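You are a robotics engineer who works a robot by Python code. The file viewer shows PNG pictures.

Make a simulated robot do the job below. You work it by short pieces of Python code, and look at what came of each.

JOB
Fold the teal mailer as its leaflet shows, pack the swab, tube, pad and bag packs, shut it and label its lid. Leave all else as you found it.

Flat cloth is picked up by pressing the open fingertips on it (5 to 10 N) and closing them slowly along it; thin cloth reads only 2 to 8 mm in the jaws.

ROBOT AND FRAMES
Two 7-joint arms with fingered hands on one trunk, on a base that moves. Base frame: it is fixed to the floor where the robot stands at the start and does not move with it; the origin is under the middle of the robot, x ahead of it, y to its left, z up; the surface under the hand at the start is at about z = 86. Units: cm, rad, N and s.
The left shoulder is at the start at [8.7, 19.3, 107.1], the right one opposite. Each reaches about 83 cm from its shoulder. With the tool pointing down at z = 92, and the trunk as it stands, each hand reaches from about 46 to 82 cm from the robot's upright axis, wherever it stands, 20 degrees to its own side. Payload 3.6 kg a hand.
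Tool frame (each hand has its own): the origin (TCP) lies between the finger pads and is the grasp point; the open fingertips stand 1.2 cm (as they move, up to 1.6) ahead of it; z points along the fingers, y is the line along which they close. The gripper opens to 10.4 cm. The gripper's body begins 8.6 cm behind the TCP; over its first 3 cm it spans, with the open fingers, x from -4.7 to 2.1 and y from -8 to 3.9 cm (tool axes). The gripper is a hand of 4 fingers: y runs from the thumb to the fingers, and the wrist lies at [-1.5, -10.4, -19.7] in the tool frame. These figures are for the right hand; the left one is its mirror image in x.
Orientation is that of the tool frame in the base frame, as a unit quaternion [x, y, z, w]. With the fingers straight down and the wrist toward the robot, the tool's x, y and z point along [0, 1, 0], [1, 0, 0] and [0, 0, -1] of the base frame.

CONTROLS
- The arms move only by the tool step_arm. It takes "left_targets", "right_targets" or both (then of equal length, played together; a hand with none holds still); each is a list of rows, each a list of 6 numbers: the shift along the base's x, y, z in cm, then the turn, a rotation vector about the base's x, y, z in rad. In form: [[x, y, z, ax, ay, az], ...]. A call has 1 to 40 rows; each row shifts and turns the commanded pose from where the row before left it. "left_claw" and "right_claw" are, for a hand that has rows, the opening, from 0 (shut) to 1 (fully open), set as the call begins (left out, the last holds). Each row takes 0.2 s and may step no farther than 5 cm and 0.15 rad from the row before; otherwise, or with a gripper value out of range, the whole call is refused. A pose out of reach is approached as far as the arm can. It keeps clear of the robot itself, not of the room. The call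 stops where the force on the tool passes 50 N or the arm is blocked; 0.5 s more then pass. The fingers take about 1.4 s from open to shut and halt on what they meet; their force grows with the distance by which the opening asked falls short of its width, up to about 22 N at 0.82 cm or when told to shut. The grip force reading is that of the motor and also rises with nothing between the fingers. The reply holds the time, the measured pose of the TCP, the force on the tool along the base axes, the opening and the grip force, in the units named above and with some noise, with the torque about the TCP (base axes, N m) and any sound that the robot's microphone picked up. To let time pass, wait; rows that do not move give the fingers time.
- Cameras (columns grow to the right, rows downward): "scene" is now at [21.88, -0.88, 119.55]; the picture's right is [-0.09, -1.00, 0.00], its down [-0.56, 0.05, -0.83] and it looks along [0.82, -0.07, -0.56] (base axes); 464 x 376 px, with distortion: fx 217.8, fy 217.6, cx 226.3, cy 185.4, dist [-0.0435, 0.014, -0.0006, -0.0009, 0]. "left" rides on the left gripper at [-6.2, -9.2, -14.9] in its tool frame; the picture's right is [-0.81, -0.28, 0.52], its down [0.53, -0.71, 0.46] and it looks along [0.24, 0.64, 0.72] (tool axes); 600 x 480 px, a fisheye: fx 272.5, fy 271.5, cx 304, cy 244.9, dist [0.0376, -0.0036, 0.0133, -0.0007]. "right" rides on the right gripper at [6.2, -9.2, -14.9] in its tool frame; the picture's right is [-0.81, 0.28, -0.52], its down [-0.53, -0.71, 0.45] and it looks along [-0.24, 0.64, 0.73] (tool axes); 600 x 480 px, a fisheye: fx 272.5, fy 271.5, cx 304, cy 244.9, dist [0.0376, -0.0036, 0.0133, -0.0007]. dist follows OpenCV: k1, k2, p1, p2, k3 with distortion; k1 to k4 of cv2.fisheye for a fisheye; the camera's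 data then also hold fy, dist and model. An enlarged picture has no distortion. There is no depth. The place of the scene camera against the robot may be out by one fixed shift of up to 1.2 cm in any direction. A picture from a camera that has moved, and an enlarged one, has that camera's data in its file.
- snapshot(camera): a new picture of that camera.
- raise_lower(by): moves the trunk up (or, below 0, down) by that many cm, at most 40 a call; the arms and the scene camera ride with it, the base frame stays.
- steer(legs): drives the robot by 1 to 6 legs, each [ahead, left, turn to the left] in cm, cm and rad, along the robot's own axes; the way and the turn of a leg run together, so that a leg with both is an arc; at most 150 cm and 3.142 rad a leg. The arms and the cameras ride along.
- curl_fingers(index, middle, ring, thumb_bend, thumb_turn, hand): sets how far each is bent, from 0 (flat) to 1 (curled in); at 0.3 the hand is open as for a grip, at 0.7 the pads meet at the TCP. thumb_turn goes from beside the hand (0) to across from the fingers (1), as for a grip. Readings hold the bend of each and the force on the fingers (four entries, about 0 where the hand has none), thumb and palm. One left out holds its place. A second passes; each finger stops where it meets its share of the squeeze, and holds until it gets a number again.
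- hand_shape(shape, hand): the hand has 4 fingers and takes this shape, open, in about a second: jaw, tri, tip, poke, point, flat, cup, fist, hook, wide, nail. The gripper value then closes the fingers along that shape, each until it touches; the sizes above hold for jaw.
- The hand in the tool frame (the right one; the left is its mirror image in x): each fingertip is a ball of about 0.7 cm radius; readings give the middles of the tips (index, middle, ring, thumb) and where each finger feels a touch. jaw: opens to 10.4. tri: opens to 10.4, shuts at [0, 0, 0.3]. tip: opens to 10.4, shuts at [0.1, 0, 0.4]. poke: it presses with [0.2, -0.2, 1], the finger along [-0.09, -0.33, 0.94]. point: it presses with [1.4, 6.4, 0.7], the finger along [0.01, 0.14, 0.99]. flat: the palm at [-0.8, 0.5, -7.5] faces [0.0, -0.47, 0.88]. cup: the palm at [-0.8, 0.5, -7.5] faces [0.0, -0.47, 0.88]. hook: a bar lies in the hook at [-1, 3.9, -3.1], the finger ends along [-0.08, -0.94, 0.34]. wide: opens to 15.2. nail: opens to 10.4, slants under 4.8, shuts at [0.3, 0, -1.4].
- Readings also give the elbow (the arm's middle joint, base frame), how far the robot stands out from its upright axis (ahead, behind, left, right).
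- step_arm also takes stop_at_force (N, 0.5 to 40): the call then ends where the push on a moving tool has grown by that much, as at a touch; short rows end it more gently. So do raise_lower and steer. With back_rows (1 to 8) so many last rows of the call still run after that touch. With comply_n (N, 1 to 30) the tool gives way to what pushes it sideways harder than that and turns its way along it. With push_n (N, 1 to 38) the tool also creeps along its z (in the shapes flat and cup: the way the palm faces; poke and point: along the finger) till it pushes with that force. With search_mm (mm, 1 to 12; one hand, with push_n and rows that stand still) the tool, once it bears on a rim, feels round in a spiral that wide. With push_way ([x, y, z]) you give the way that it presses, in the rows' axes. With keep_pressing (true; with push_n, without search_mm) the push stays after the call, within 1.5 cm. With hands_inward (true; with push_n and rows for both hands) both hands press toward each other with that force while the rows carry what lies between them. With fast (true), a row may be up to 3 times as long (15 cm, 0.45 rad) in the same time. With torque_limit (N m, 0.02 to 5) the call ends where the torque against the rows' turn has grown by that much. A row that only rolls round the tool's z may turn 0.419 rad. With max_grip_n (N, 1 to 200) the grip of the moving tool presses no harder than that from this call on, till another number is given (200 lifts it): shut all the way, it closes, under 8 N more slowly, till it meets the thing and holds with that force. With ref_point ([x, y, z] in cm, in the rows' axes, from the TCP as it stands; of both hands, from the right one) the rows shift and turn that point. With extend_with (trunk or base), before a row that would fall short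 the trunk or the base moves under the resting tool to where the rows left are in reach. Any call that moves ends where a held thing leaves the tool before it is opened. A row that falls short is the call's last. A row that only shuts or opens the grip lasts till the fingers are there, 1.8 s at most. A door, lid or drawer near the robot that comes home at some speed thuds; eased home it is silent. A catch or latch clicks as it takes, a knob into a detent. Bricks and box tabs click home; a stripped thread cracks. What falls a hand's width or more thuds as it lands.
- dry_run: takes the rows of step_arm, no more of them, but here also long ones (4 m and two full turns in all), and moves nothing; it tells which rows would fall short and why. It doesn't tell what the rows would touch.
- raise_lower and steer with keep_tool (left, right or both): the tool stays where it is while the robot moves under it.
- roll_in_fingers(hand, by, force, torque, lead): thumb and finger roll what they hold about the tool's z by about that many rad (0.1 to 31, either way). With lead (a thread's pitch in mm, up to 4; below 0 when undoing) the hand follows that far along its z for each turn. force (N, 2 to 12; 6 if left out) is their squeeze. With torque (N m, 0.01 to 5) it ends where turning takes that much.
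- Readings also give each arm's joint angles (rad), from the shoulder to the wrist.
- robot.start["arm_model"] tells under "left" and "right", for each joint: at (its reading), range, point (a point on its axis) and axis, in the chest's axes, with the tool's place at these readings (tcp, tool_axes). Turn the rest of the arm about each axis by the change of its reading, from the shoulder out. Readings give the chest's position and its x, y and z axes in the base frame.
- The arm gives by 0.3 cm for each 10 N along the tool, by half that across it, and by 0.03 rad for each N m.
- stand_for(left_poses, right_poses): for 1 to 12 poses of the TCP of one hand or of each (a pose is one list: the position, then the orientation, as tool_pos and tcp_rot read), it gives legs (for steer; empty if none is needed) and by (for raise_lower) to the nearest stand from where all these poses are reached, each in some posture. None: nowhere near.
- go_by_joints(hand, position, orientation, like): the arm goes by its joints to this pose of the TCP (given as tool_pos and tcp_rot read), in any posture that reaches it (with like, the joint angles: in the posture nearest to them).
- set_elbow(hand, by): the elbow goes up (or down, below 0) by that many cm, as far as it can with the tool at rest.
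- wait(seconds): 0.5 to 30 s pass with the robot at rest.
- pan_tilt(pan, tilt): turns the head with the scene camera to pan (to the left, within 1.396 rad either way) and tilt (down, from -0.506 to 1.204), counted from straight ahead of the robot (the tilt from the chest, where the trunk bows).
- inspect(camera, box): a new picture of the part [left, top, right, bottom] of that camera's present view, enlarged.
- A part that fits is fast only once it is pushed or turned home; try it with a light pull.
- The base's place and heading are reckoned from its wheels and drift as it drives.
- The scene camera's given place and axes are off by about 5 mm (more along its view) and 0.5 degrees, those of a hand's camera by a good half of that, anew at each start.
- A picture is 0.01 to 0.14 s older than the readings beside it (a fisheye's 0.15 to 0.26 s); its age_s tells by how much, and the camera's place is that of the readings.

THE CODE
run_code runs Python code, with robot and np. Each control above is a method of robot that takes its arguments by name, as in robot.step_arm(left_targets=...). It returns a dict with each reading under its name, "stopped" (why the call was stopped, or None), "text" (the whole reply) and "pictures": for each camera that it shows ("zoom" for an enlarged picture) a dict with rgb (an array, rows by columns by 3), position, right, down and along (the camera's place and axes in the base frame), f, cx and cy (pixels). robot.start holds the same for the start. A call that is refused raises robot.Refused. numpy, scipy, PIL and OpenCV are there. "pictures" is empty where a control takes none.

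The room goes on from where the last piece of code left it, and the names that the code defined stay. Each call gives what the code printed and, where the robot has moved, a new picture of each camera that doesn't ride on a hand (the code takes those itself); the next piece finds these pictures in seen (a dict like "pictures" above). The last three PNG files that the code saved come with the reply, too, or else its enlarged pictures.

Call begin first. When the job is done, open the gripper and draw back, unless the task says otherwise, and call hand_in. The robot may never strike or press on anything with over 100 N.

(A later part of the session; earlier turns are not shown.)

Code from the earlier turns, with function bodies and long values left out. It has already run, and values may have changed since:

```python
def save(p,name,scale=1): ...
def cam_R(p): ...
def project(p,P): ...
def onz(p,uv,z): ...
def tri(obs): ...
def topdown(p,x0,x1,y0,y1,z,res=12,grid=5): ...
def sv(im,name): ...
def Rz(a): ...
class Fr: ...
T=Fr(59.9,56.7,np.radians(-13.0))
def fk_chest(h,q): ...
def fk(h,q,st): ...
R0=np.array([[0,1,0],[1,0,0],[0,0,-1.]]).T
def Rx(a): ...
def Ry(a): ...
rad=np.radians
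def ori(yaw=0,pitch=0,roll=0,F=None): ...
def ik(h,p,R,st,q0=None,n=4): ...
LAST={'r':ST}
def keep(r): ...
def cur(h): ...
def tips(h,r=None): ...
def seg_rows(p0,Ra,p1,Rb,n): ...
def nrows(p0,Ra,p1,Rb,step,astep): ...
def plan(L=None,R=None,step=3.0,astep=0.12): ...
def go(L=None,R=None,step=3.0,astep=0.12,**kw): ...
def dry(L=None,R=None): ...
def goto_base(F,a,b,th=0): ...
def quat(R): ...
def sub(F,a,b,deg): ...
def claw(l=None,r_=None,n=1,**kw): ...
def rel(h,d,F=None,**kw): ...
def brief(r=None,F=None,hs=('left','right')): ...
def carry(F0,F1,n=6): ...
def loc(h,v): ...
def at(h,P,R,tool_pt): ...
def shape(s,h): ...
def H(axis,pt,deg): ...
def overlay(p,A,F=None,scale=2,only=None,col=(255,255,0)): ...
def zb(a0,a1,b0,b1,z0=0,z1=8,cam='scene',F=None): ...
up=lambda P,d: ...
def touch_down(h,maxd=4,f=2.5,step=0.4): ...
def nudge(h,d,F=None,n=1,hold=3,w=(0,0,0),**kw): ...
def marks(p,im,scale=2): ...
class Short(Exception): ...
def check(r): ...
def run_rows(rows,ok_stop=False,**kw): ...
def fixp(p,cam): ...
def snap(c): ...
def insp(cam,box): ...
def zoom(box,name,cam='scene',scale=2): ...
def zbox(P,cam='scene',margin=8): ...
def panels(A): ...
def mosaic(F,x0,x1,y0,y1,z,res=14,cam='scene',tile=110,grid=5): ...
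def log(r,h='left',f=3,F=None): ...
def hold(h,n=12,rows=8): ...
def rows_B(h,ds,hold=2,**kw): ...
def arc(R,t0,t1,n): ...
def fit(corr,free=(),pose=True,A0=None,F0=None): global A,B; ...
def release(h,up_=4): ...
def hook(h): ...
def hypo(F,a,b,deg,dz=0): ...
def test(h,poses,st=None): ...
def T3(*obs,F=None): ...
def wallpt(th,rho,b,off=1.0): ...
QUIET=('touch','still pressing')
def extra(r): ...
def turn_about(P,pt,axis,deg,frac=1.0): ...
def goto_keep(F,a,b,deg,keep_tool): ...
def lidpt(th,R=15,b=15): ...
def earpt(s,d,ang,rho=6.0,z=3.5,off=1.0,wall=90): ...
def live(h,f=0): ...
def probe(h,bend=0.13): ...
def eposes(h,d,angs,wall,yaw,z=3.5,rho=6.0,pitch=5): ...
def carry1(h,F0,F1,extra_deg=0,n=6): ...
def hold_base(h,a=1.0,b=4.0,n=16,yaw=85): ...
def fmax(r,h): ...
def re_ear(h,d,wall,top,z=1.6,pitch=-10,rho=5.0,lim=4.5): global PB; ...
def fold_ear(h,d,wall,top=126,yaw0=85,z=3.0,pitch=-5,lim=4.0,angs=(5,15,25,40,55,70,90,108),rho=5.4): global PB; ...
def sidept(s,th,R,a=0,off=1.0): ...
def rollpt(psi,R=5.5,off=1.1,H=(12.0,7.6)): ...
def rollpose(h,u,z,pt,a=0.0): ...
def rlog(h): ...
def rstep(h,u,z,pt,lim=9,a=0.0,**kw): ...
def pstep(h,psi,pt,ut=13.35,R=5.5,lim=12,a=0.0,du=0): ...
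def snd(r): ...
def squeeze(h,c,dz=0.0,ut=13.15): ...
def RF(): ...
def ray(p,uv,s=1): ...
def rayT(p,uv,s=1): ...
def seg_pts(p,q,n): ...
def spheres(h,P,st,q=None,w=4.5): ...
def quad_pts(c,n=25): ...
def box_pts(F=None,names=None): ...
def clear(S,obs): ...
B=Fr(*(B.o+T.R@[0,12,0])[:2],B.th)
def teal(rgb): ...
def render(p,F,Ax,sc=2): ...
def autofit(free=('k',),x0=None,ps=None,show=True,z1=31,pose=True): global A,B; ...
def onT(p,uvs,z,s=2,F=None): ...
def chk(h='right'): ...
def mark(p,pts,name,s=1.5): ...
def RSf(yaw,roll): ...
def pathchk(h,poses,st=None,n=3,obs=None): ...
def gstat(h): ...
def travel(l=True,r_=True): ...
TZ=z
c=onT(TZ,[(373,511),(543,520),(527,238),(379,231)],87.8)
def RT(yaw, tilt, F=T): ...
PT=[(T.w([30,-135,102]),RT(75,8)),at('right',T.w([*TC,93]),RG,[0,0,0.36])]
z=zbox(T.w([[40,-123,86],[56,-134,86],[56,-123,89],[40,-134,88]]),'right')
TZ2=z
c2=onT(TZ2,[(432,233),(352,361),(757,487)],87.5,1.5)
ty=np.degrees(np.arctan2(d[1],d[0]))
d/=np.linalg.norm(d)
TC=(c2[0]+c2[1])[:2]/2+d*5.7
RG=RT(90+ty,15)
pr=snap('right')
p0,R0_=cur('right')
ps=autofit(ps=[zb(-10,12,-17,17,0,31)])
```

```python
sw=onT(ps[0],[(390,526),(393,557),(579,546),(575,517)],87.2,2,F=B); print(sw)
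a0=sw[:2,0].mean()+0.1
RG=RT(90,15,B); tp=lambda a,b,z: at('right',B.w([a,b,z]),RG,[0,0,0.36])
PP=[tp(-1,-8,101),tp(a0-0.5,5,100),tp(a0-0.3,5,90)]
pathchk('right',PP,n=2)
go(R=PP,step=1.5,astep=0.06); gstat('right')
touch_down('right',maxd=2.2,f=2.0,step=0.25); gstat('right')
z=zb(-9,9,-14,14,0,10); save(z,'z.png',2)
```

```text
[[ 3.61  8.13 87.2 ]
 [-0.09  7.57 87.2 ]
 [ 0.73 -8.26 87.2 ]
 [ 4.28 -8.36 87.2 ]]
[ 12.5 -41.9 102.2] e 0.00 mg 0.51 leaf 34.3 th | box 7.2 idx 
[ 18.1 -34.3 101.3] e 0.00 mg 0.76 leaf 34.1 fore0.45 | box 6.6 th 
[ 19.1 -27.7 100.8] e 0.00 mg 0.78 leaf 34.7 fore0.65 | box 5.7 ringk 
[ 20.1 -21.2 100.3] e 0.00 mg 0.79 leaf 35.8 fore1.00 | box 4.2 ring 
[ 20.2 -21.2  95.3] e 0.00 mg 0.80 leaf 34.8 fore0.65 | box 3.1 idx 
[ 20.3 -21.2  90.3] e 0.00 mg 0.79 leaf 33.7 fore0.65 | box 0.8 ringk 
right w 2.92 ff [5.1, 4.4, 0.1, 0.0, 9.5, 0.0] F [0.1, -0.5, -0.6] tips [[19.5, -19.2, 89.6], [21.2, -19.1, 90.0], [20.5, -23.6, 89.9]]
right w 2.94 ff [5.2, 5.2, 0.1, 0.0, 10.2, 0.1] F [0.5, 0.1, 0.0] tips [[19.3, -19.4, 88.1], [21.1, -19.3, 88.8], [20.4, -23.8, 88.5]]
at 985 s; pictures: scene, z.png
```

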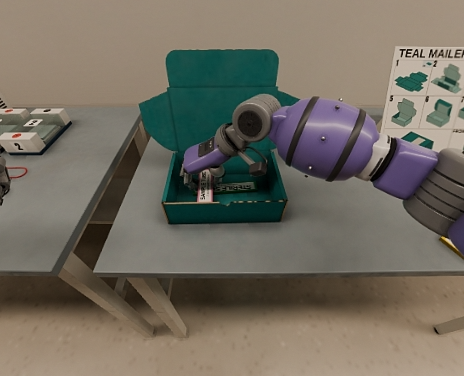

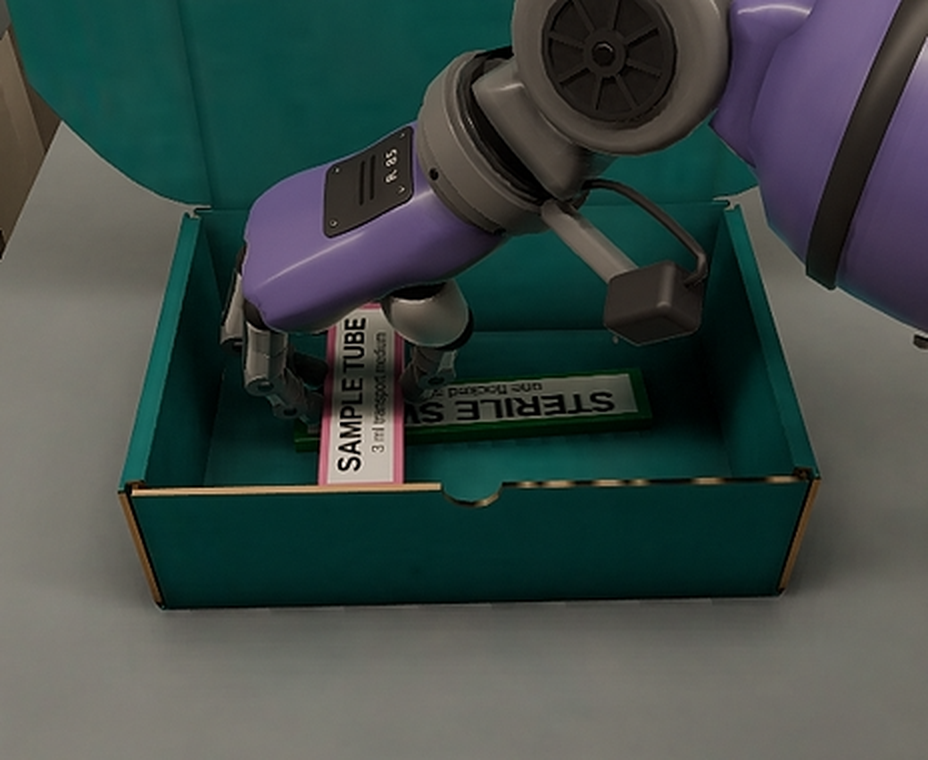

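```python
claw(r_=0.42,n=3); gstat('right')
p0,R0_=cur('right'); go(R=[(p0+B.R@[-0.3,-0.2,3],R0_),(p0+B.R@[-2,-1,13],R0_),(B.w([-8,-24,103]),ori(60,0,F=B))],step=2)
z=zb(-9,9,-14,14,0,10); save(z,'z.png',2)
goto_base(T,-38,-52,0); travel()
keep(robot.pan_tilt(pan=-0.35,tilt=0.9))
PZ=zbox(T.w([[0,-68,86],[14,-84,86],[14,-68,88],[0,-84,88]])); save(PZ,'p.png',2)
```

```text
right w 4.43 ff [0.0, 0.0, 0.0, 0.1, 0.0, 0.0] F [1.0, -0.1, 0.2] tips [[19.4, -18.4, 88.2], [21.1, -18.4, 88.6], [20.4, -24.4, 88.4]]
base at [-37.95 -52.09] -0.23532506752201637 None
at 997 s; pictures: scene, z.png, p.png
```

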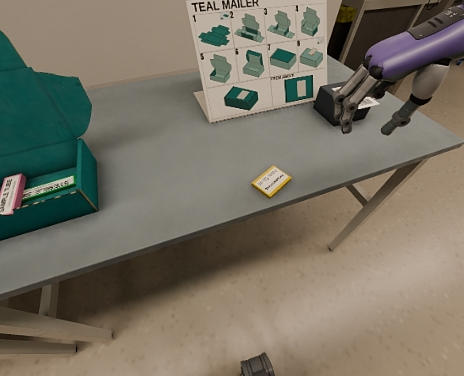

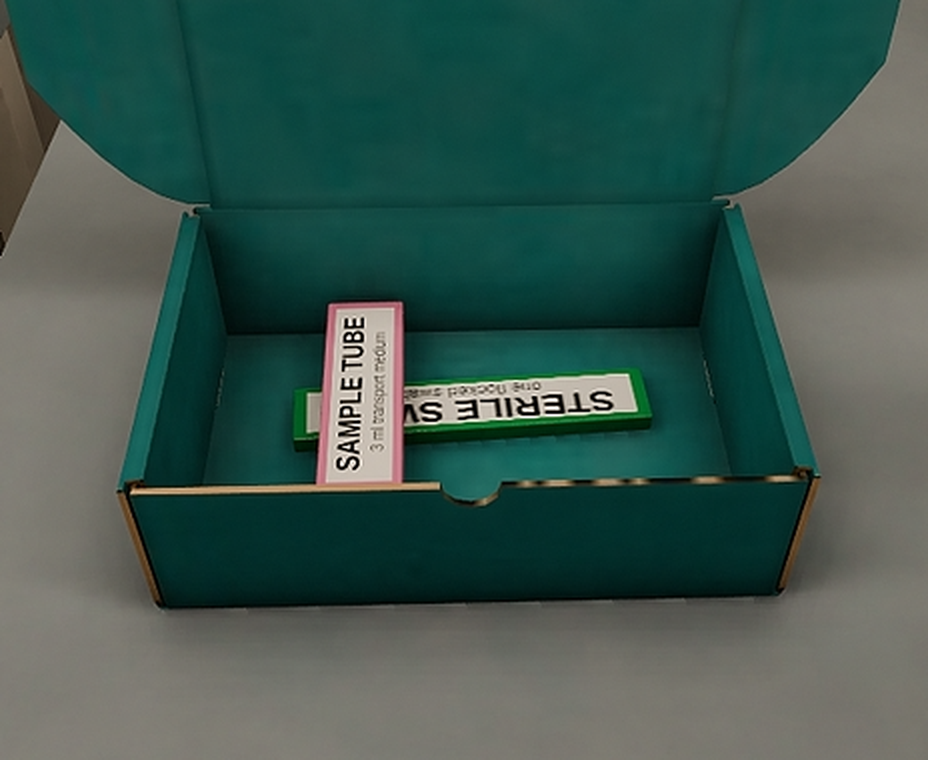

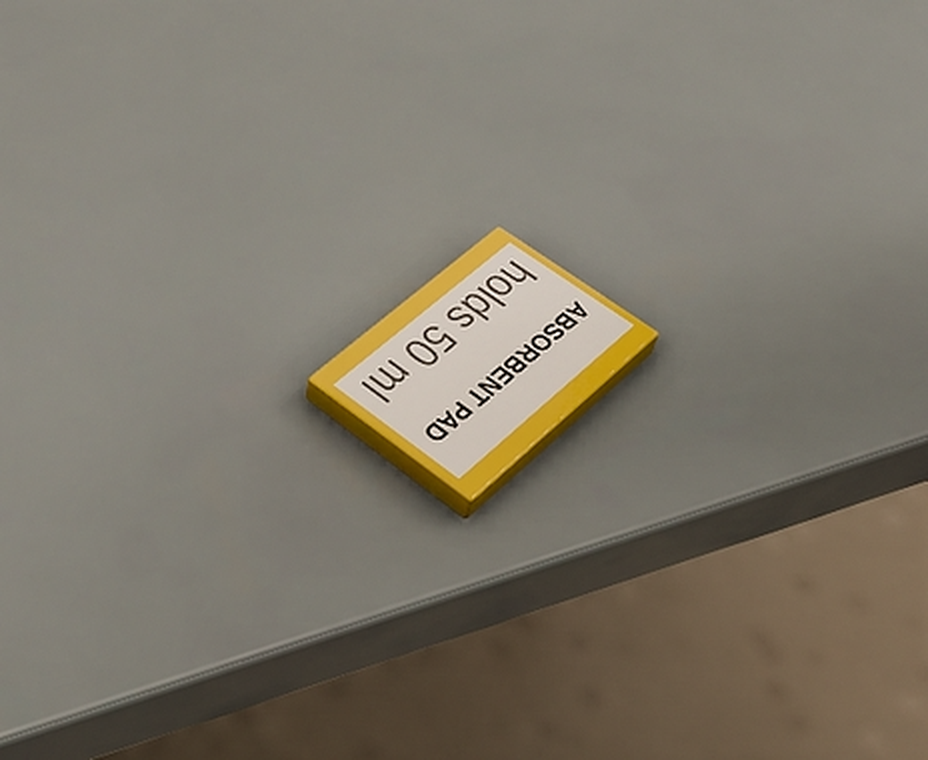

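```python
print(onT(PZ,[(465,517),(306,397)],86.0))
uv=[(469,500),(657,333),(499,227),(307,380)]
for zt in(86.8,87.0): print(zt,onT(PZ,uv,zt)[:,:2].ravel())
c=onT(PZ,uv,86.85); PC=c.mean(0)[:2]; d=(c[2]+c[3]-c[0]-c[1])[:2]/2; py=np.degrees(np.arctan2(d[1],d[0])); print(PC,py,np.linalg.norm(d),np.linalg.norm(c[1]-c[0]))
claw(r_=0.8)
RG=RSf(py,0); PT=[at('right',T.w([*PC,93]),RG,[0,0,0.36])]
pathchk('right',PT,n=2)
go(R=PT); chk()
z=zbox(T.w([[0,-68,86],[14,-84,86],[14,-68,88],[0,-84,88]]),'right'); mark(z,T.w(c),'z.png'); PZ2=z
```

```text
[[  1.89 -74.2   86.  ]
 [  6.85 -72.01  86.  ]]
86.8 [  1.86 -74.16   5.03 -81.45  10.01 -79.32   6.81 -71.94]
87.0 [  1.74 -74.06   4.9  -81.32   9.85 -79.19   6.67 -71.86]
[  5.89 -76.69] 23.689579573336704 5.410496783261409 7.9473040039062
[  1.3 -80.4  99.7] e 0.00 mg 0.25 leaf 28.4 ringk | box 38.3 idxk 
[  5.9 -76.7  93.4] e 0.00 mg 0.22 leaf 21.3 ringk | box 34.1 idxk 
leaf 21.3 ringk box 34.1 idxk elbow [ -24.08 -102.11  113.59] tcp [  5.85 -76.65  93.3 ] q [1.546, 1.422, -1.127, 2.293, 1.154, -0.984, 0.532]
at 1000 s; pictures: scene, z.png
```

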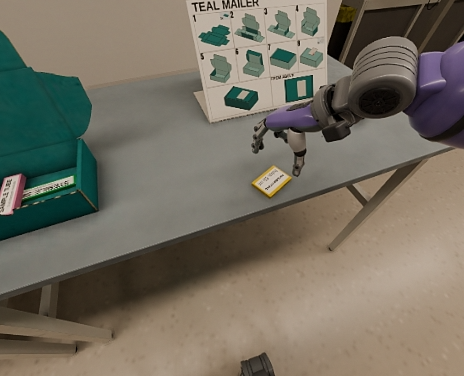

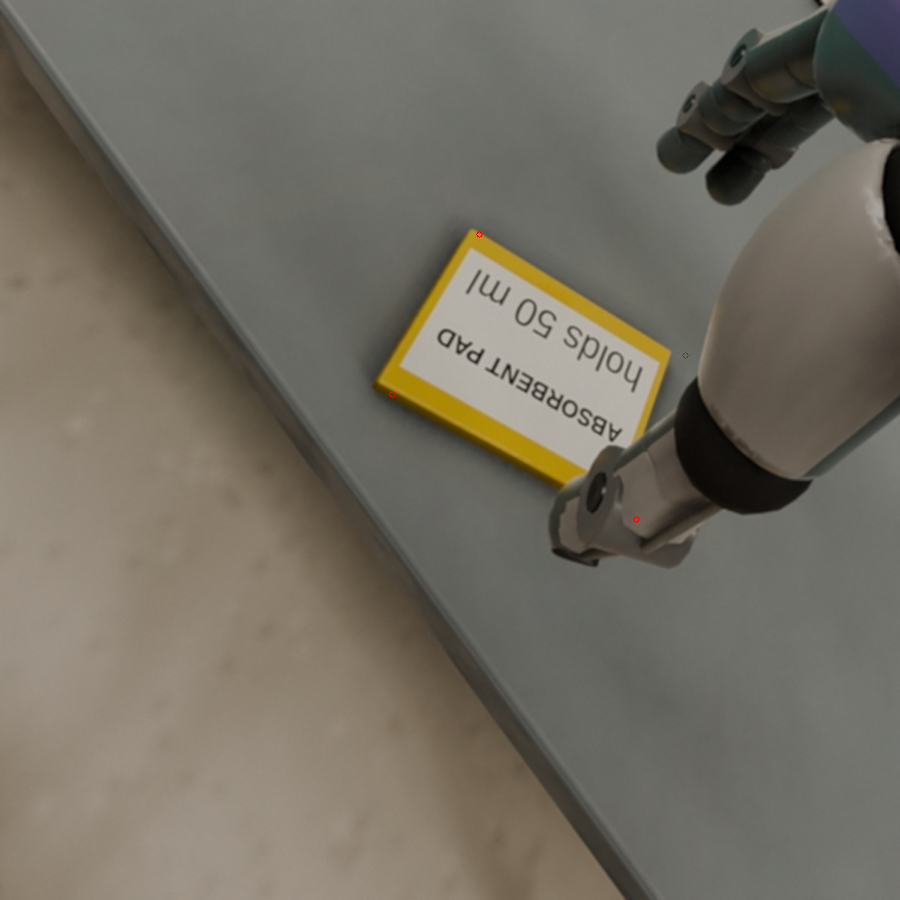

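```python
c2=onT(PZ2,[(379,381),(472,229),(671,350)],86.85,1.5); PC=(c2[0]+c2[2])[:2]/2; print(c2,PC)
claw(r_=0.72)
go(R=[at('right',T.w([*PC,88.0]),RG,[0,0,0.36])],step=1.2); touch_down('right',maxd=2.0,f=2.0,step=0.2); gstat('right')
r=nudge('right',[0,0,0],hold=4,push_n=2.5,push_way=[0,0,-1]); gstat('right')
claw(r_=0.0,n=8,max_grip_n=8); gstat('right')
nudge('right',[0,0,2],n=5,hold=2); gstat('right')
pr=zbox(T.w([[0,-68,86],[14,-84,86],[14,-68,88],[0,-84,88]]),'right'); save(pr,'r.png',1.5)
z=zbox(T.w([[0,-68,86],[14,-84,86],[14,-68,92],[0,-84,92]])); save(z,'z.png',2)
```

```text
[[  1.78 -73.64  86.85]
 [  6.69 -71.66  86.85]
 [  9.64 -78.81  86.85]] [  5.71 -76.23]
right w 7.58 ff [0.0, 0.7, 0.1, 0.1, 0.0, 0.0] F [0.5, 0.3, 0.0] tips [[9.6, -73.8, 86.8], [10.4, -75.4, 86.8], [1.7, -78.1, 87.0]]
right w 7.59 ff [0.0, 3.5, 0.0, 0.0, 0.1, 0.0] F [0.3, -1.4, 2.8] tips [[9.6, -73.8, 86.8], [10.3, -75.4, 86.8], [1.7, -78.1, 86.9]]
right w 5.04 ff [4.3, 3.9, 0.0, 0.0, 8.3, 0.1] F [-1.0, 0.3, 3.7] tips [[8.2, -74.4, 86.7], [8.9, -75.9, 86.8], [2.6, -77.6, 86.8]]
right w 5.01 ff [3.8, 3.4, 0.1, 0.0, 7.2, 0.0] F [0.7, -0.9, -0.5] tips [[8.3, -74.4, 88.8], [8.9, -75.9, 88.9], [2.7, -77.6, 88.9]]
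at 1010 s; pictures: scene, r.png, z.png
```

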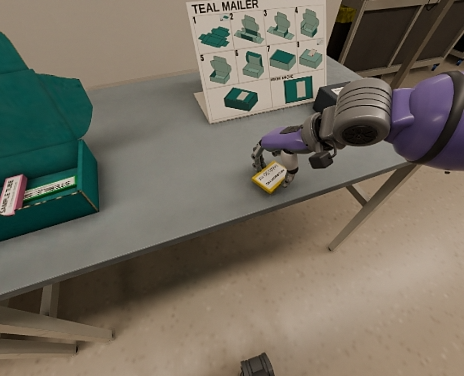

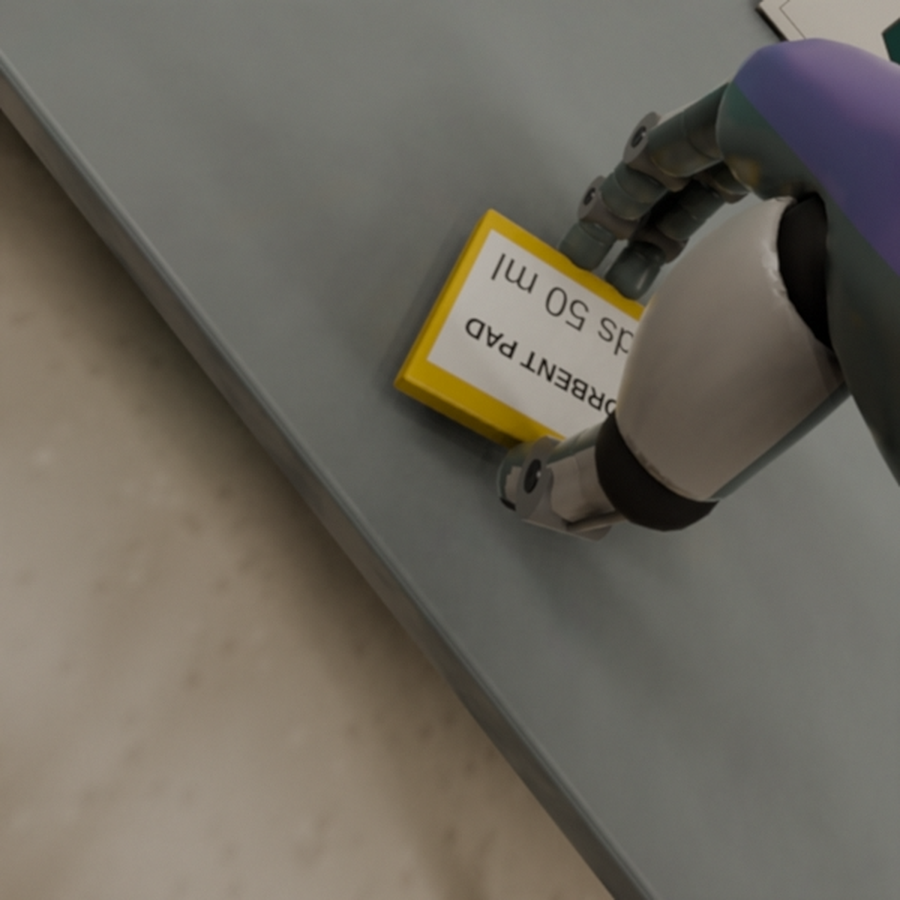

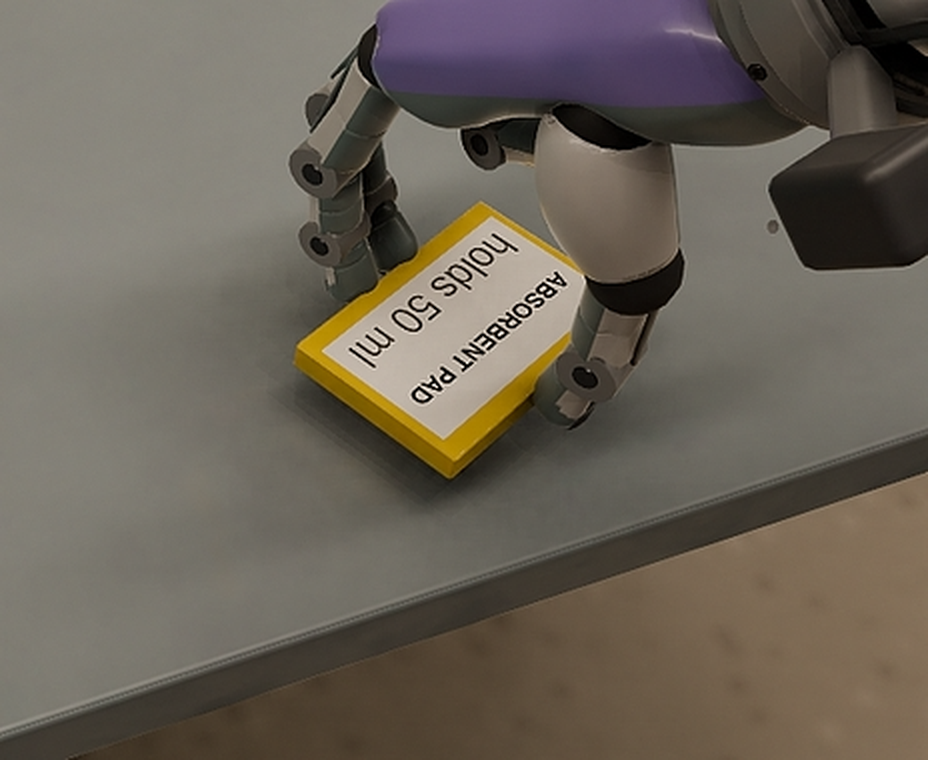

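```python
p0,R0_=cur('right'); go(R=[(p0+T.R@[4,0,5],RSf(35,0)),(T.w([10,-72,101]),RSf(75,0))],step=1.5,astep=0.07); gstat('right')
goto_base(T,-35,-28,0); gstat('right')
keep(robot.pan_tilt(pan=0.0,tilt=0.8))
ps=autofit(ps=[zb(-10,12,-17,17,0,31)])
RG=ori(90,0,F=B); tp=lambda a,b,z: at('right',B.w([a,b,z]),RG,[0,0,0.36])
PP=[tp(-2,-12,101),tp(1.8,-3.6,99),tp(2.1,-3.6,89.2)]
pathchk('right',PP,n=2)
```

```text
right w 5.01 ff [3.8, 3.5, 0.1, 0.1, 7.3, 0.1] F [-1.2, -1.3, 0.0] tips [[9.9, -69.0, 100.4], [11.5, -69.4, 100.5], [8.9, -75.4, 100.5]]
base at [-34.84 -28.88] -0.2926208470350988 None
right w 5.01 ff [3.8, 3.5, 0.0, 0.0, 7.3, 0.1] F [0.4, -0.5, 0.1] tips [[12.9, -45.7, 100.4], [14.5, -46.2, 100.5], [11.9, -52.1, 100.5]]
shift [-0.03 -0.15  0.22] {'k': np.float64(85.4)} miss 0.083 B in T [ 18.95 -26.38] 2.0
[ 15.1 -43.6 101.1] e 0.00 mg 0.63 leaf 29.7 wrist | box 6.5 idx 
[ 17.4 -38.4 101.4] e 0.00 mg 0.57 leaf 29.8 wrist | box 6.9 palm 
[ 19.1 -34.2 100.4] e 0.00 mg 0.60 leaf 30.7 fore0.45 | box 5.0 palm 
[ 20.9 -29.9  99.4] e 0.00 mg 0.63 leaf 31.3 fore0.45 | box 2.9 cuff 
[ 21.  -29.9  94.5] e 0.00 mg 0.68 leaf 29.8 fore0.45 | box 1.9 wrist 
[ 21.2 -29.9  89.6] e 0.00 mg 0.73 leaf 28.5 fore0.45 | box 0.8 wrist
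at 1017 s; pictures: scene, fit.png
```

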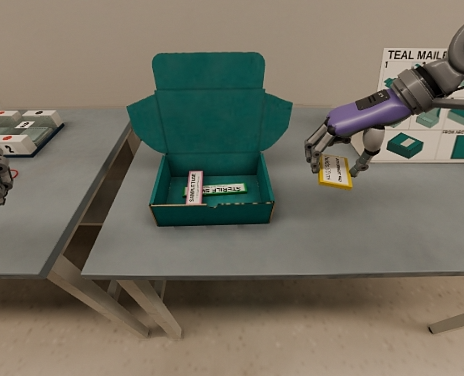

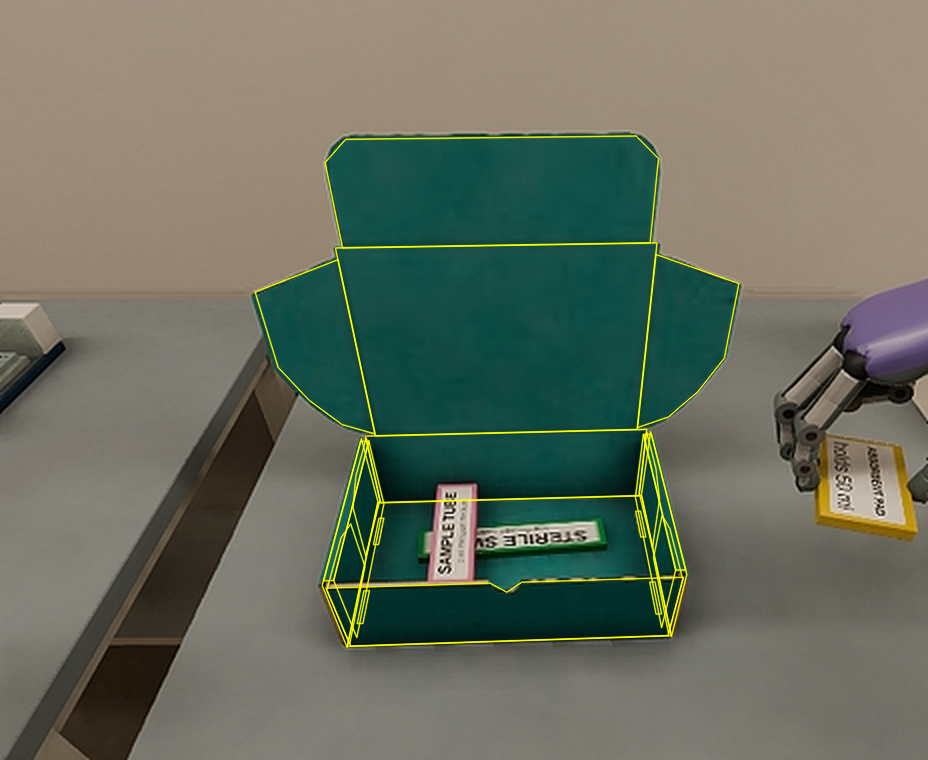

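```python
RG=ori(78,0,F=B); tp=lambda a,b,z: at('right',B.w([a,b,z]),RG,[0,0,0.36])
PP=[tp(-2,-12,101),tp(1.8,-3.5,99),tp(2.1,-3.5,89.2)]
pathchk('right',PP,n=1)
go(R=PP,step=1.5,astep=0.06); gstat('right')
touch_down('right',maxd=2.2,f=2.0,step=0.25); gstat('right')
claw(r_=0.6,n=3); gstat('right')
p0,R0_=cur('right'); go(R=[(p0+B.R@[-0.3,0.2,3],R0_),(p0+B.R@[-2,0,13],R0_),(B.w([-8,-24,103]),ori(60,0,F=B))],step=2)
z=zb(-9,9,-14,14,0,10); save(z,'z.png',2)
```

```text
[ 17.4 -38.4 101.4] e 0.00 mg 0.67 leaf 31.2 wrist | box 6.1 ringk 
[ 20.9 -29.8  99.4] e 0.00 mg 0.72 leaf 31.9 fore0.45 | box 2.8 palm 
[ 21.2 -29.8  89.6] e 0.00 mg 0.84 leaf 29.1 fore0.45 | box 1.0 ringk 
right w 4.9 ff [3.8, 3.5, 0.0, 0.0, 7.2, 0.0] F [-0.4, 0.2, -0.1] tips [[21.0, -26.8, 89.1], [22.7, -27.1, 89.2], [20.6, -33.3, 89.2]]
right w 4.92 ff [4.0, 3.4, 0.1, 0.1, 7.6, 0.1] F [-0.1, 0.5, 0.1] tips [[20.9, -26.8, 88.0], [22.6, -27.1, 88.1], [20.5, -33.2, 88.1]]
right w 6.37 ff [0.0, 0.0, 0.0, 0.0, 0.1, 0.0] F [0.6, 0.3, -0.6] tips [[21.0, -25.9, 88.0], [22.6, -26.3, 88.0], [20.5, -33.8, 88.1]]
at 1030 s; pictures: scene, z.png
```

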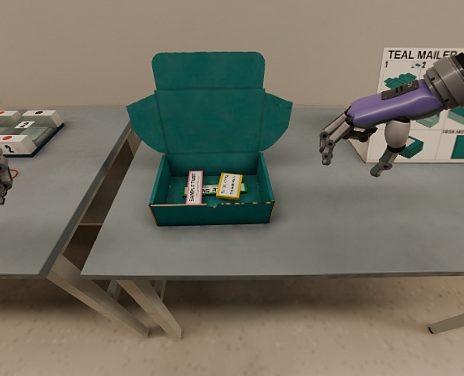

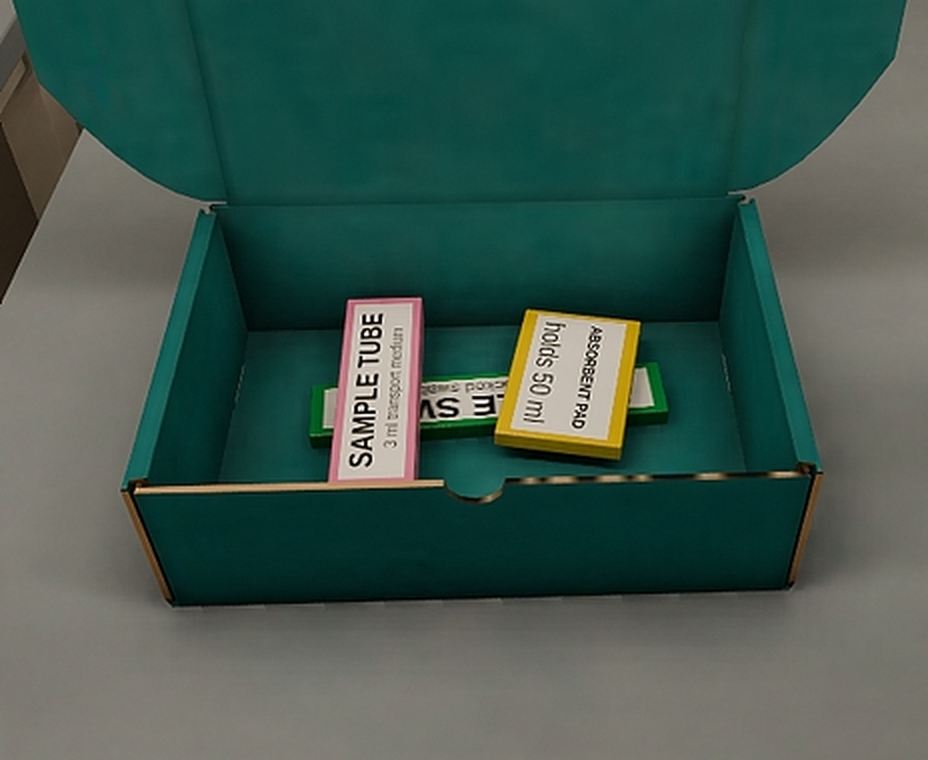

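```python
travel(); goto_base(T,-35,-8,0)
keep(robot.pan_tilt(pan=0.0,tilt=0.6))
p=snap('scene'); save(p,'s.png',2)
BZ=zbox(T.w([[38,-5,86],[53,-17,86],[53,-5,88],[38,-17,88]])); save(BZ,'z.png',2)
```

```text
base at [-35.54  -7.37] -0.006141949469686882 None
at 1035 s; pictures: scene, s.png, z.png
```

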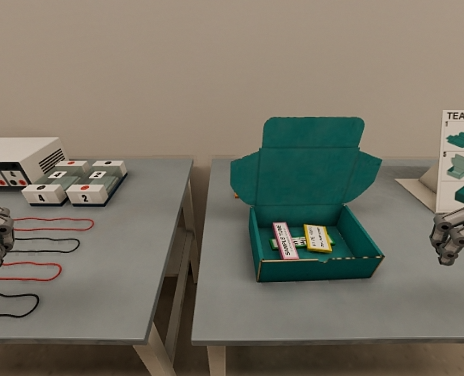

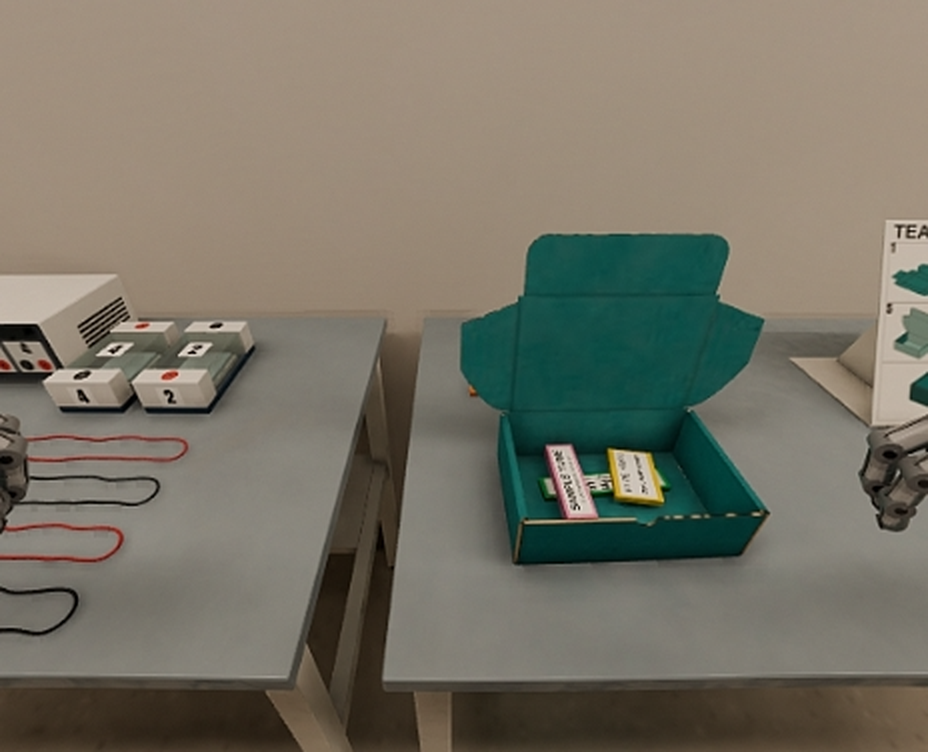

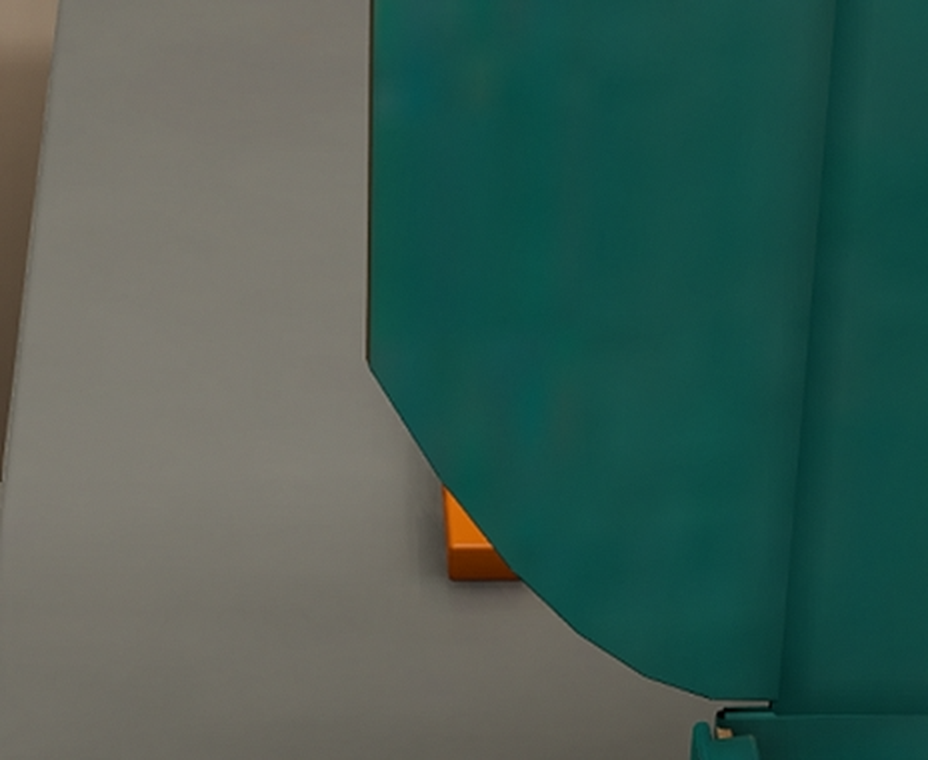

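```python
print(onT(BZ,[(450,581)],86.0),onT(BZ,[(449,547)],86.9))
R_=RF(); go(R=[(R_.w([33,-36,106]),ori(60,0,F=R_))])
goto_base(T,-35,-19,0); goto_base(T,-21,-19,0)
shape('tri','left'); claw(l=0.75,n=3)
RG=RT(-90,12); print(RG[:,2]@T.R)
lp=lambda a,b,z,Rm=RG: at('left',T.w([a,b,z]),Rm,[0,0,0.36])
PP=[lp(25,4,101,RT(-75,8)),lp(42,2,98),lp(45,-10,94),lp(45,-11,87.5)]
pathchk('left',PP,n=3)
```

```text
[[ 39.57 -10.67  86.  ]] [[ 39.48 -10.63  86.9 ]]
base at [-34.74 -19.02] -0.06343772898276925 None
base at [-22.49 -18.55] -0.06343772898276925 stopped in leg 1: the robot was blocked (base on something outside, ahead, 0.09 m up); the commanded pose is now the measured one
  >> stops so far : 1
[ 0.21  0.   -0.98]
[ 16.8   9.9 104.4] e 0.00 mg 0.42 leaf 77.1 idxk | box 15.4 ringk 
[ 20.9   6.9 102.9] e 0.00 mg 0.49 leaf 73.1 idxk | box 11.1 ringk 
[ 25.    4.  101.4] e 0.00 mg 0.58 leaf 69.3 idxk | box 6.8 idxk 
[ 30.6   3.3 100.4] e 0.00 mg 0.66 leaf 67.8 idxk | box 6.2 idxk 
[36.3  2.7 99.4] e 0.00 mg 0.62 leaf 66.7 idxk | box 8.8 idxk 
[41.9  2.  98.4] e 0.00 mg 0.55 leaf 66.0 idxk | box 12.8 palm 
[42.9 -2.  97. ] e 0.00 mg 0.60 leaf 62.0 idxk | box 11.8 palm 
[43.9 -6.  95.7] e 0.00 mg 0.64 leaf 58.0 idxk | box 11.0 cam 
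[ 44.9 -10.   94.4] e 0.00 mg 0.67 leaf 54.2 idxk | box 7.5 fore0.45 
[ 44.9 -10.3  92.2] e 0.00 mg 0.70 leaf 53.9 idxk | box 6.4 fore0.45 
[ 44.9 -10.7  90. ] e 0.00 mg 0.69 leaf 53.7 idxk | box 5.4 fore0.45 
[ 44.9 -11.   87.9] e 0.00 mg 0.66 leaf 53.6 idxk | box 4.6 fore0.45
at 1044 s; pictures: scene
```

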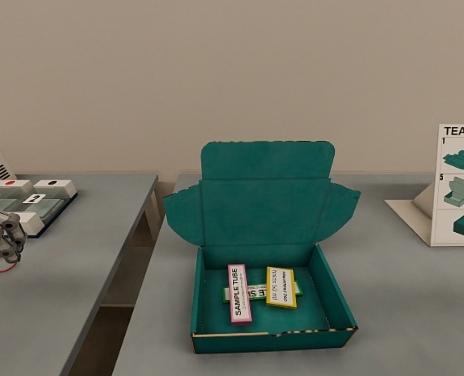

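```python
keep(robot.steer(legs=[[-1.5,0,0]])); print(T.l([*LAST['r']['robot x, y, heading'][:2],0]),LAST['r']['stopped'])
ps=autofit(ps=[zb(-10,12,-17,17,0,31)],show=False)
RG=RT(-90,16)
PP=[lp(25,4,101,RT(-75,8)),lp(42,2,98,RG),lp(44,-7,95,RG)]
pathchk('left',PP+[lp(44.5,-13.5,87.3,RG)],n=1)
go(L=PP); chk('left')
pl=snap('left'); save(pl,'l.png',1.5)
BZ2=zbox(T.w([[38,-8,86],[52,-19,86],[52,-8,88],[38,-19,88]]),'left'); save(BZ2,'z.png',1.5)
```

```text
[-24.11 -19.02   0.  ] None
shift [-0.45  0.05 -0.27] {'k': np.float64(86.1)} miss 0.162 B in T [ 18.49 -26.35] 1.7
[ 25.    4.  101.4] e 0.00 mg 0.64 leaf 69.3 idxk | box 6.7 idxk 
[41.9  2.  98.3] e 0.00 mg 0.58 leaf 66.0 idxk | box 12.9 palm 
[43.9 -7.  95.3] e 0.00 mg 0.69 leaf 57.1 idxk | box 9.8 cam 
[ 44.4 -13.5  87.6] e 0.00 mg 0.64 leaf 51.0 idxk | box 2.7 fore0.45 
  >> stops so far : 1
leaf 56.9 idxk box 9.7 cam elbow [ 11.95  10.36 110.97] tcp [43.94 -7.17 95.35] q [1.805, 0.403, -0.99, 0.855, 1.609, -1.309, -1.351]
at 1049 s; pictures: scene, l.png, z.png
```

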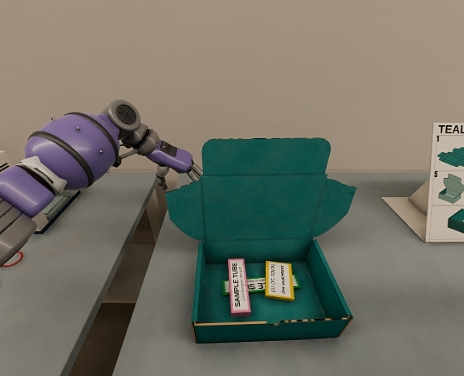

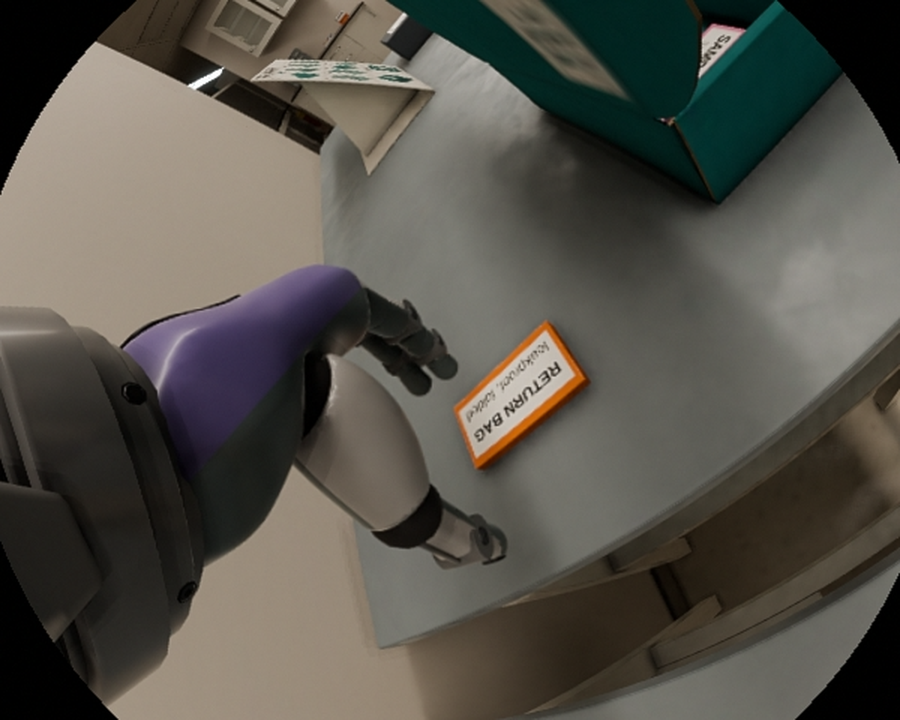

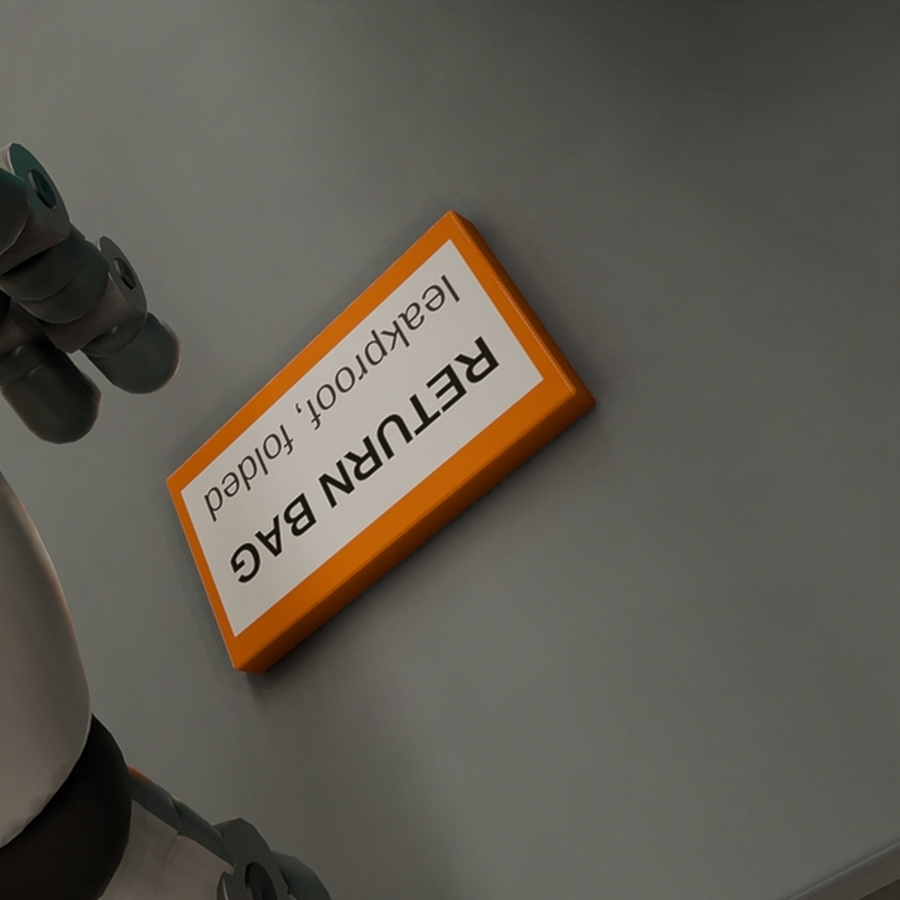

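```python
print(onT(BZ2,[(596,403),(256,675)],86.0,1.5))
uv=[(451,210),(575,393),(236,669),(166,481)]
for zt in(86.8,87.0,87.2): print(zt,onT(BZ2,uv,zt,1.5)[:,:2].ravel())
c=onT(BZ2,uv,87.0,1.5); GC=c.mean(0)[:2]; d=(c[2]+c[3]-c[0]-c[1])[:2]/2; gy=np.degrees(np.arctan2(d[1],d[0])); print(GC,gy,np.linalg.norm(d),np.linalg.norm(c[1]-c[0]))
for tl in(4,8,12): pathchk('left',[lp(*GC,87.0,RT(-90+gy,tl))],n=1)
```

```text
[[ 39.82 -10.82  86.  ]
 [ 50.01 -10.78  86.  ]]
86.8 [ 39.88 -16.44  39.83 -10.8   49.89 -10.76  49.99 -16.38]
87.0 [ 39.82 -16.26  39.78 -10.68  49.74 -10.64  49.84 -16.2 ]
87.2 [ 39.76 -16.08  39.72 -10.56  49.59 -10.52  49.69 -16.03]
[ 44.79 -13.45] 0.2957282428695852 9.99223984979636 5.577475261692777
[ 44.8 -13.4  87.4] e 0.13 mg 0.32 leaf 51.2 idxk | box 1.7 fore0.45 
[ 44.7 -13.4  87.4] e 0.06 mg 0.32 leaf 51.2 idxk | box 1.4 fore0.45 
[ 44.7 -13.4  87.4] e 0.00 mg 0.37 leaf 51.1 idxk | box 1.4 fore0.45
at 1049 s; pictures: none, as the robot has not moved
```

```python
QUIET=list(QUIET)+['stops so far']
shape('tip','left'); claw(l=0.75,n=3); print(LAST['r']['left_fingertips'])
RG=RT(-90,18)
go(L=[lp(*GC,92,RG),lp(*GC,88.2,RG)],step=1.2); chk('left')
touch_down('left',maxd=2.0,f=2.0,step=0.2); gstat('left'); chk('left')
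r=nudge('left',[0,0,0],hold=4,push_n=2.0,push_way=[0,0,-1]); gstat('left')
claw(l=0.0,n=8,max_grip_n=8); gstat('left')
nudge('left',[0,0,1.5],n=5,hold=2); gstat('left')
z=zbox(T.w([[38,-8,86],[52,-19,86],[52,-8,90],[38,-19,90]]),'left'); save(z,'z.png',1.5)
```

```text
[[0.02, 4.27, 0.5], [0.84, -0.41, -4.87], [2.51, -0.73, -5.72], [0.05, -4.31, 0.45]]
leaf 51.3 idxk box 3.4 fore0.45 elbow [ 12.18   6.13 107.46] tcp [ 44.61 -13.12  88.56] q [1.707, 0.269, -1.0, 0.785, 1.525, -1.148, -1.377]
left w 7.51 ff [0.4, 0.0, 0.0, 0.0, 0.0, 0.1] F [0.2, -0.2, 1.0] tips [[44.6, -17.7, 86.7], [44.0, -12.7, 91.9], [44.7, -8.4, 86.8]]
leaf 51.4 idxk box 3.0 fore0.45 elbow [ 12.45   5.88 107.23] tcp [ 44.56 -13.13  87.1 ] q [1.689, 0.253, -0.995, 0.75, 1.522, -1.133, -1.408]
left w 7.99 ff [0.3, 0.0, 0.1, 0.0, 2.7, 0.0] F [-0.1, -1.3, 2.9] tips [[44.6, -17.8, 86.7], [43.9, -12.7, 91.9], [44.6, -8.5, 86.8]]
left w 4.94 ff [9.5, 0.0, 0.1, 0.1, 7.7, 0.1] F [0.2, -0.5, 3.1] tips [[44.6, -16.3, 86.9], [43.7, -13.1, 92.5], [44.6, -10.0, 86.8]]
left w 4.86 ff [7.6, 0.0, 0.0, 0.1, 7.4, 0.0] F [0.7, 0.0, -0.2] tips [[44.8, -16.3, 88.3], [43.7, -13.1, 94.4], [44.8, -9.9, 88.3]]
at 1063 s; pictures: scene, z.png
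```

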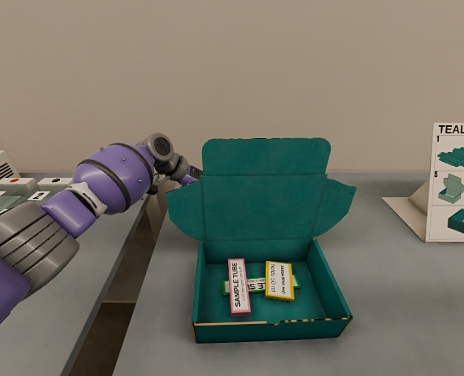

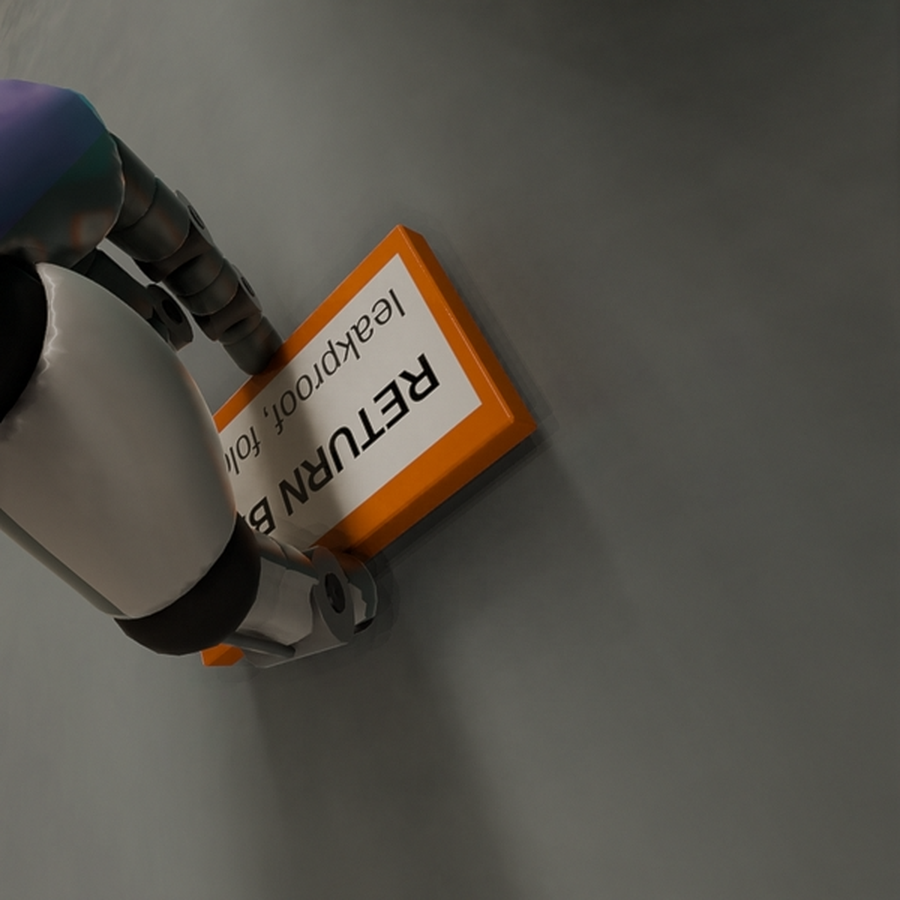

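```python
p=snap('scene'); print('table edge',onT(p,[(124,360),(150,262)],86,1))
PP=[lp(44,-5,88.8,RG),lp(28,-4.5,88.8,RG),lp(16,-4.5,88.8,RT(-85,18))]
pathchk('left',PP,n=4)
```

```text
table edge [[ 7.72 -2.76 86.  ]
 [26.64 -1.73 86.  ]]
[ 44.4 -11.3  88.7] e 0.00 mg 0.70 leaf 53.1 idxk | box 4.8 fore0.45 
[44.3 -9.2 88.9] e 0.00 mg 0.74 leaf 55.2 idxk | box 6.5 fore0.45 
[44.1 -7.1 89. ] e 0.00 mg 0.78 leaf 57.2 idxk | box 8.2 fore0.45 
[43.9 -5.  89.1] e 0.00 mg 0.76 leaf 59.3 idxk | box 9.9 fore0.45 
[39.9 -4.9 89.1] e 0.00 mg 0.79 leaf 59.2 idxk | box 8.6 palm 
[35.9 -4.8 89.1] e 0.00 mg 0.83 leaf 59.2 idxk | box 4.9 palm 
[31.9 -4.6 89.1] e 0.00 mg 0.87 leaf 59.3 ringk | box 1.9 palm 
[27.9 -4.5 89.1] e 0.00 mg 0.69 leaf 59.6 ringk | box 1.0 palm 
[24.9 -4.5 89.1] e 0.00 mg 0.55 leaf 59.9 ringk | box 1.4 palm 
[21.9 -4.5 89.1] e 0.00 mg 0.42 leaf 60.3 ringk | box 3.3 ringk 
[18.9 -4.5 89.1] e 0.00 mg 0.30 leaf 60.8 ringk | box 3.6 idxk 
[15.9 -4.5 89.1] e 0.00 mg 0.18 leaf 61.4 ringk | box 3.7 idxk
at 1063 s; pictures: none, as the robot has not moved
```

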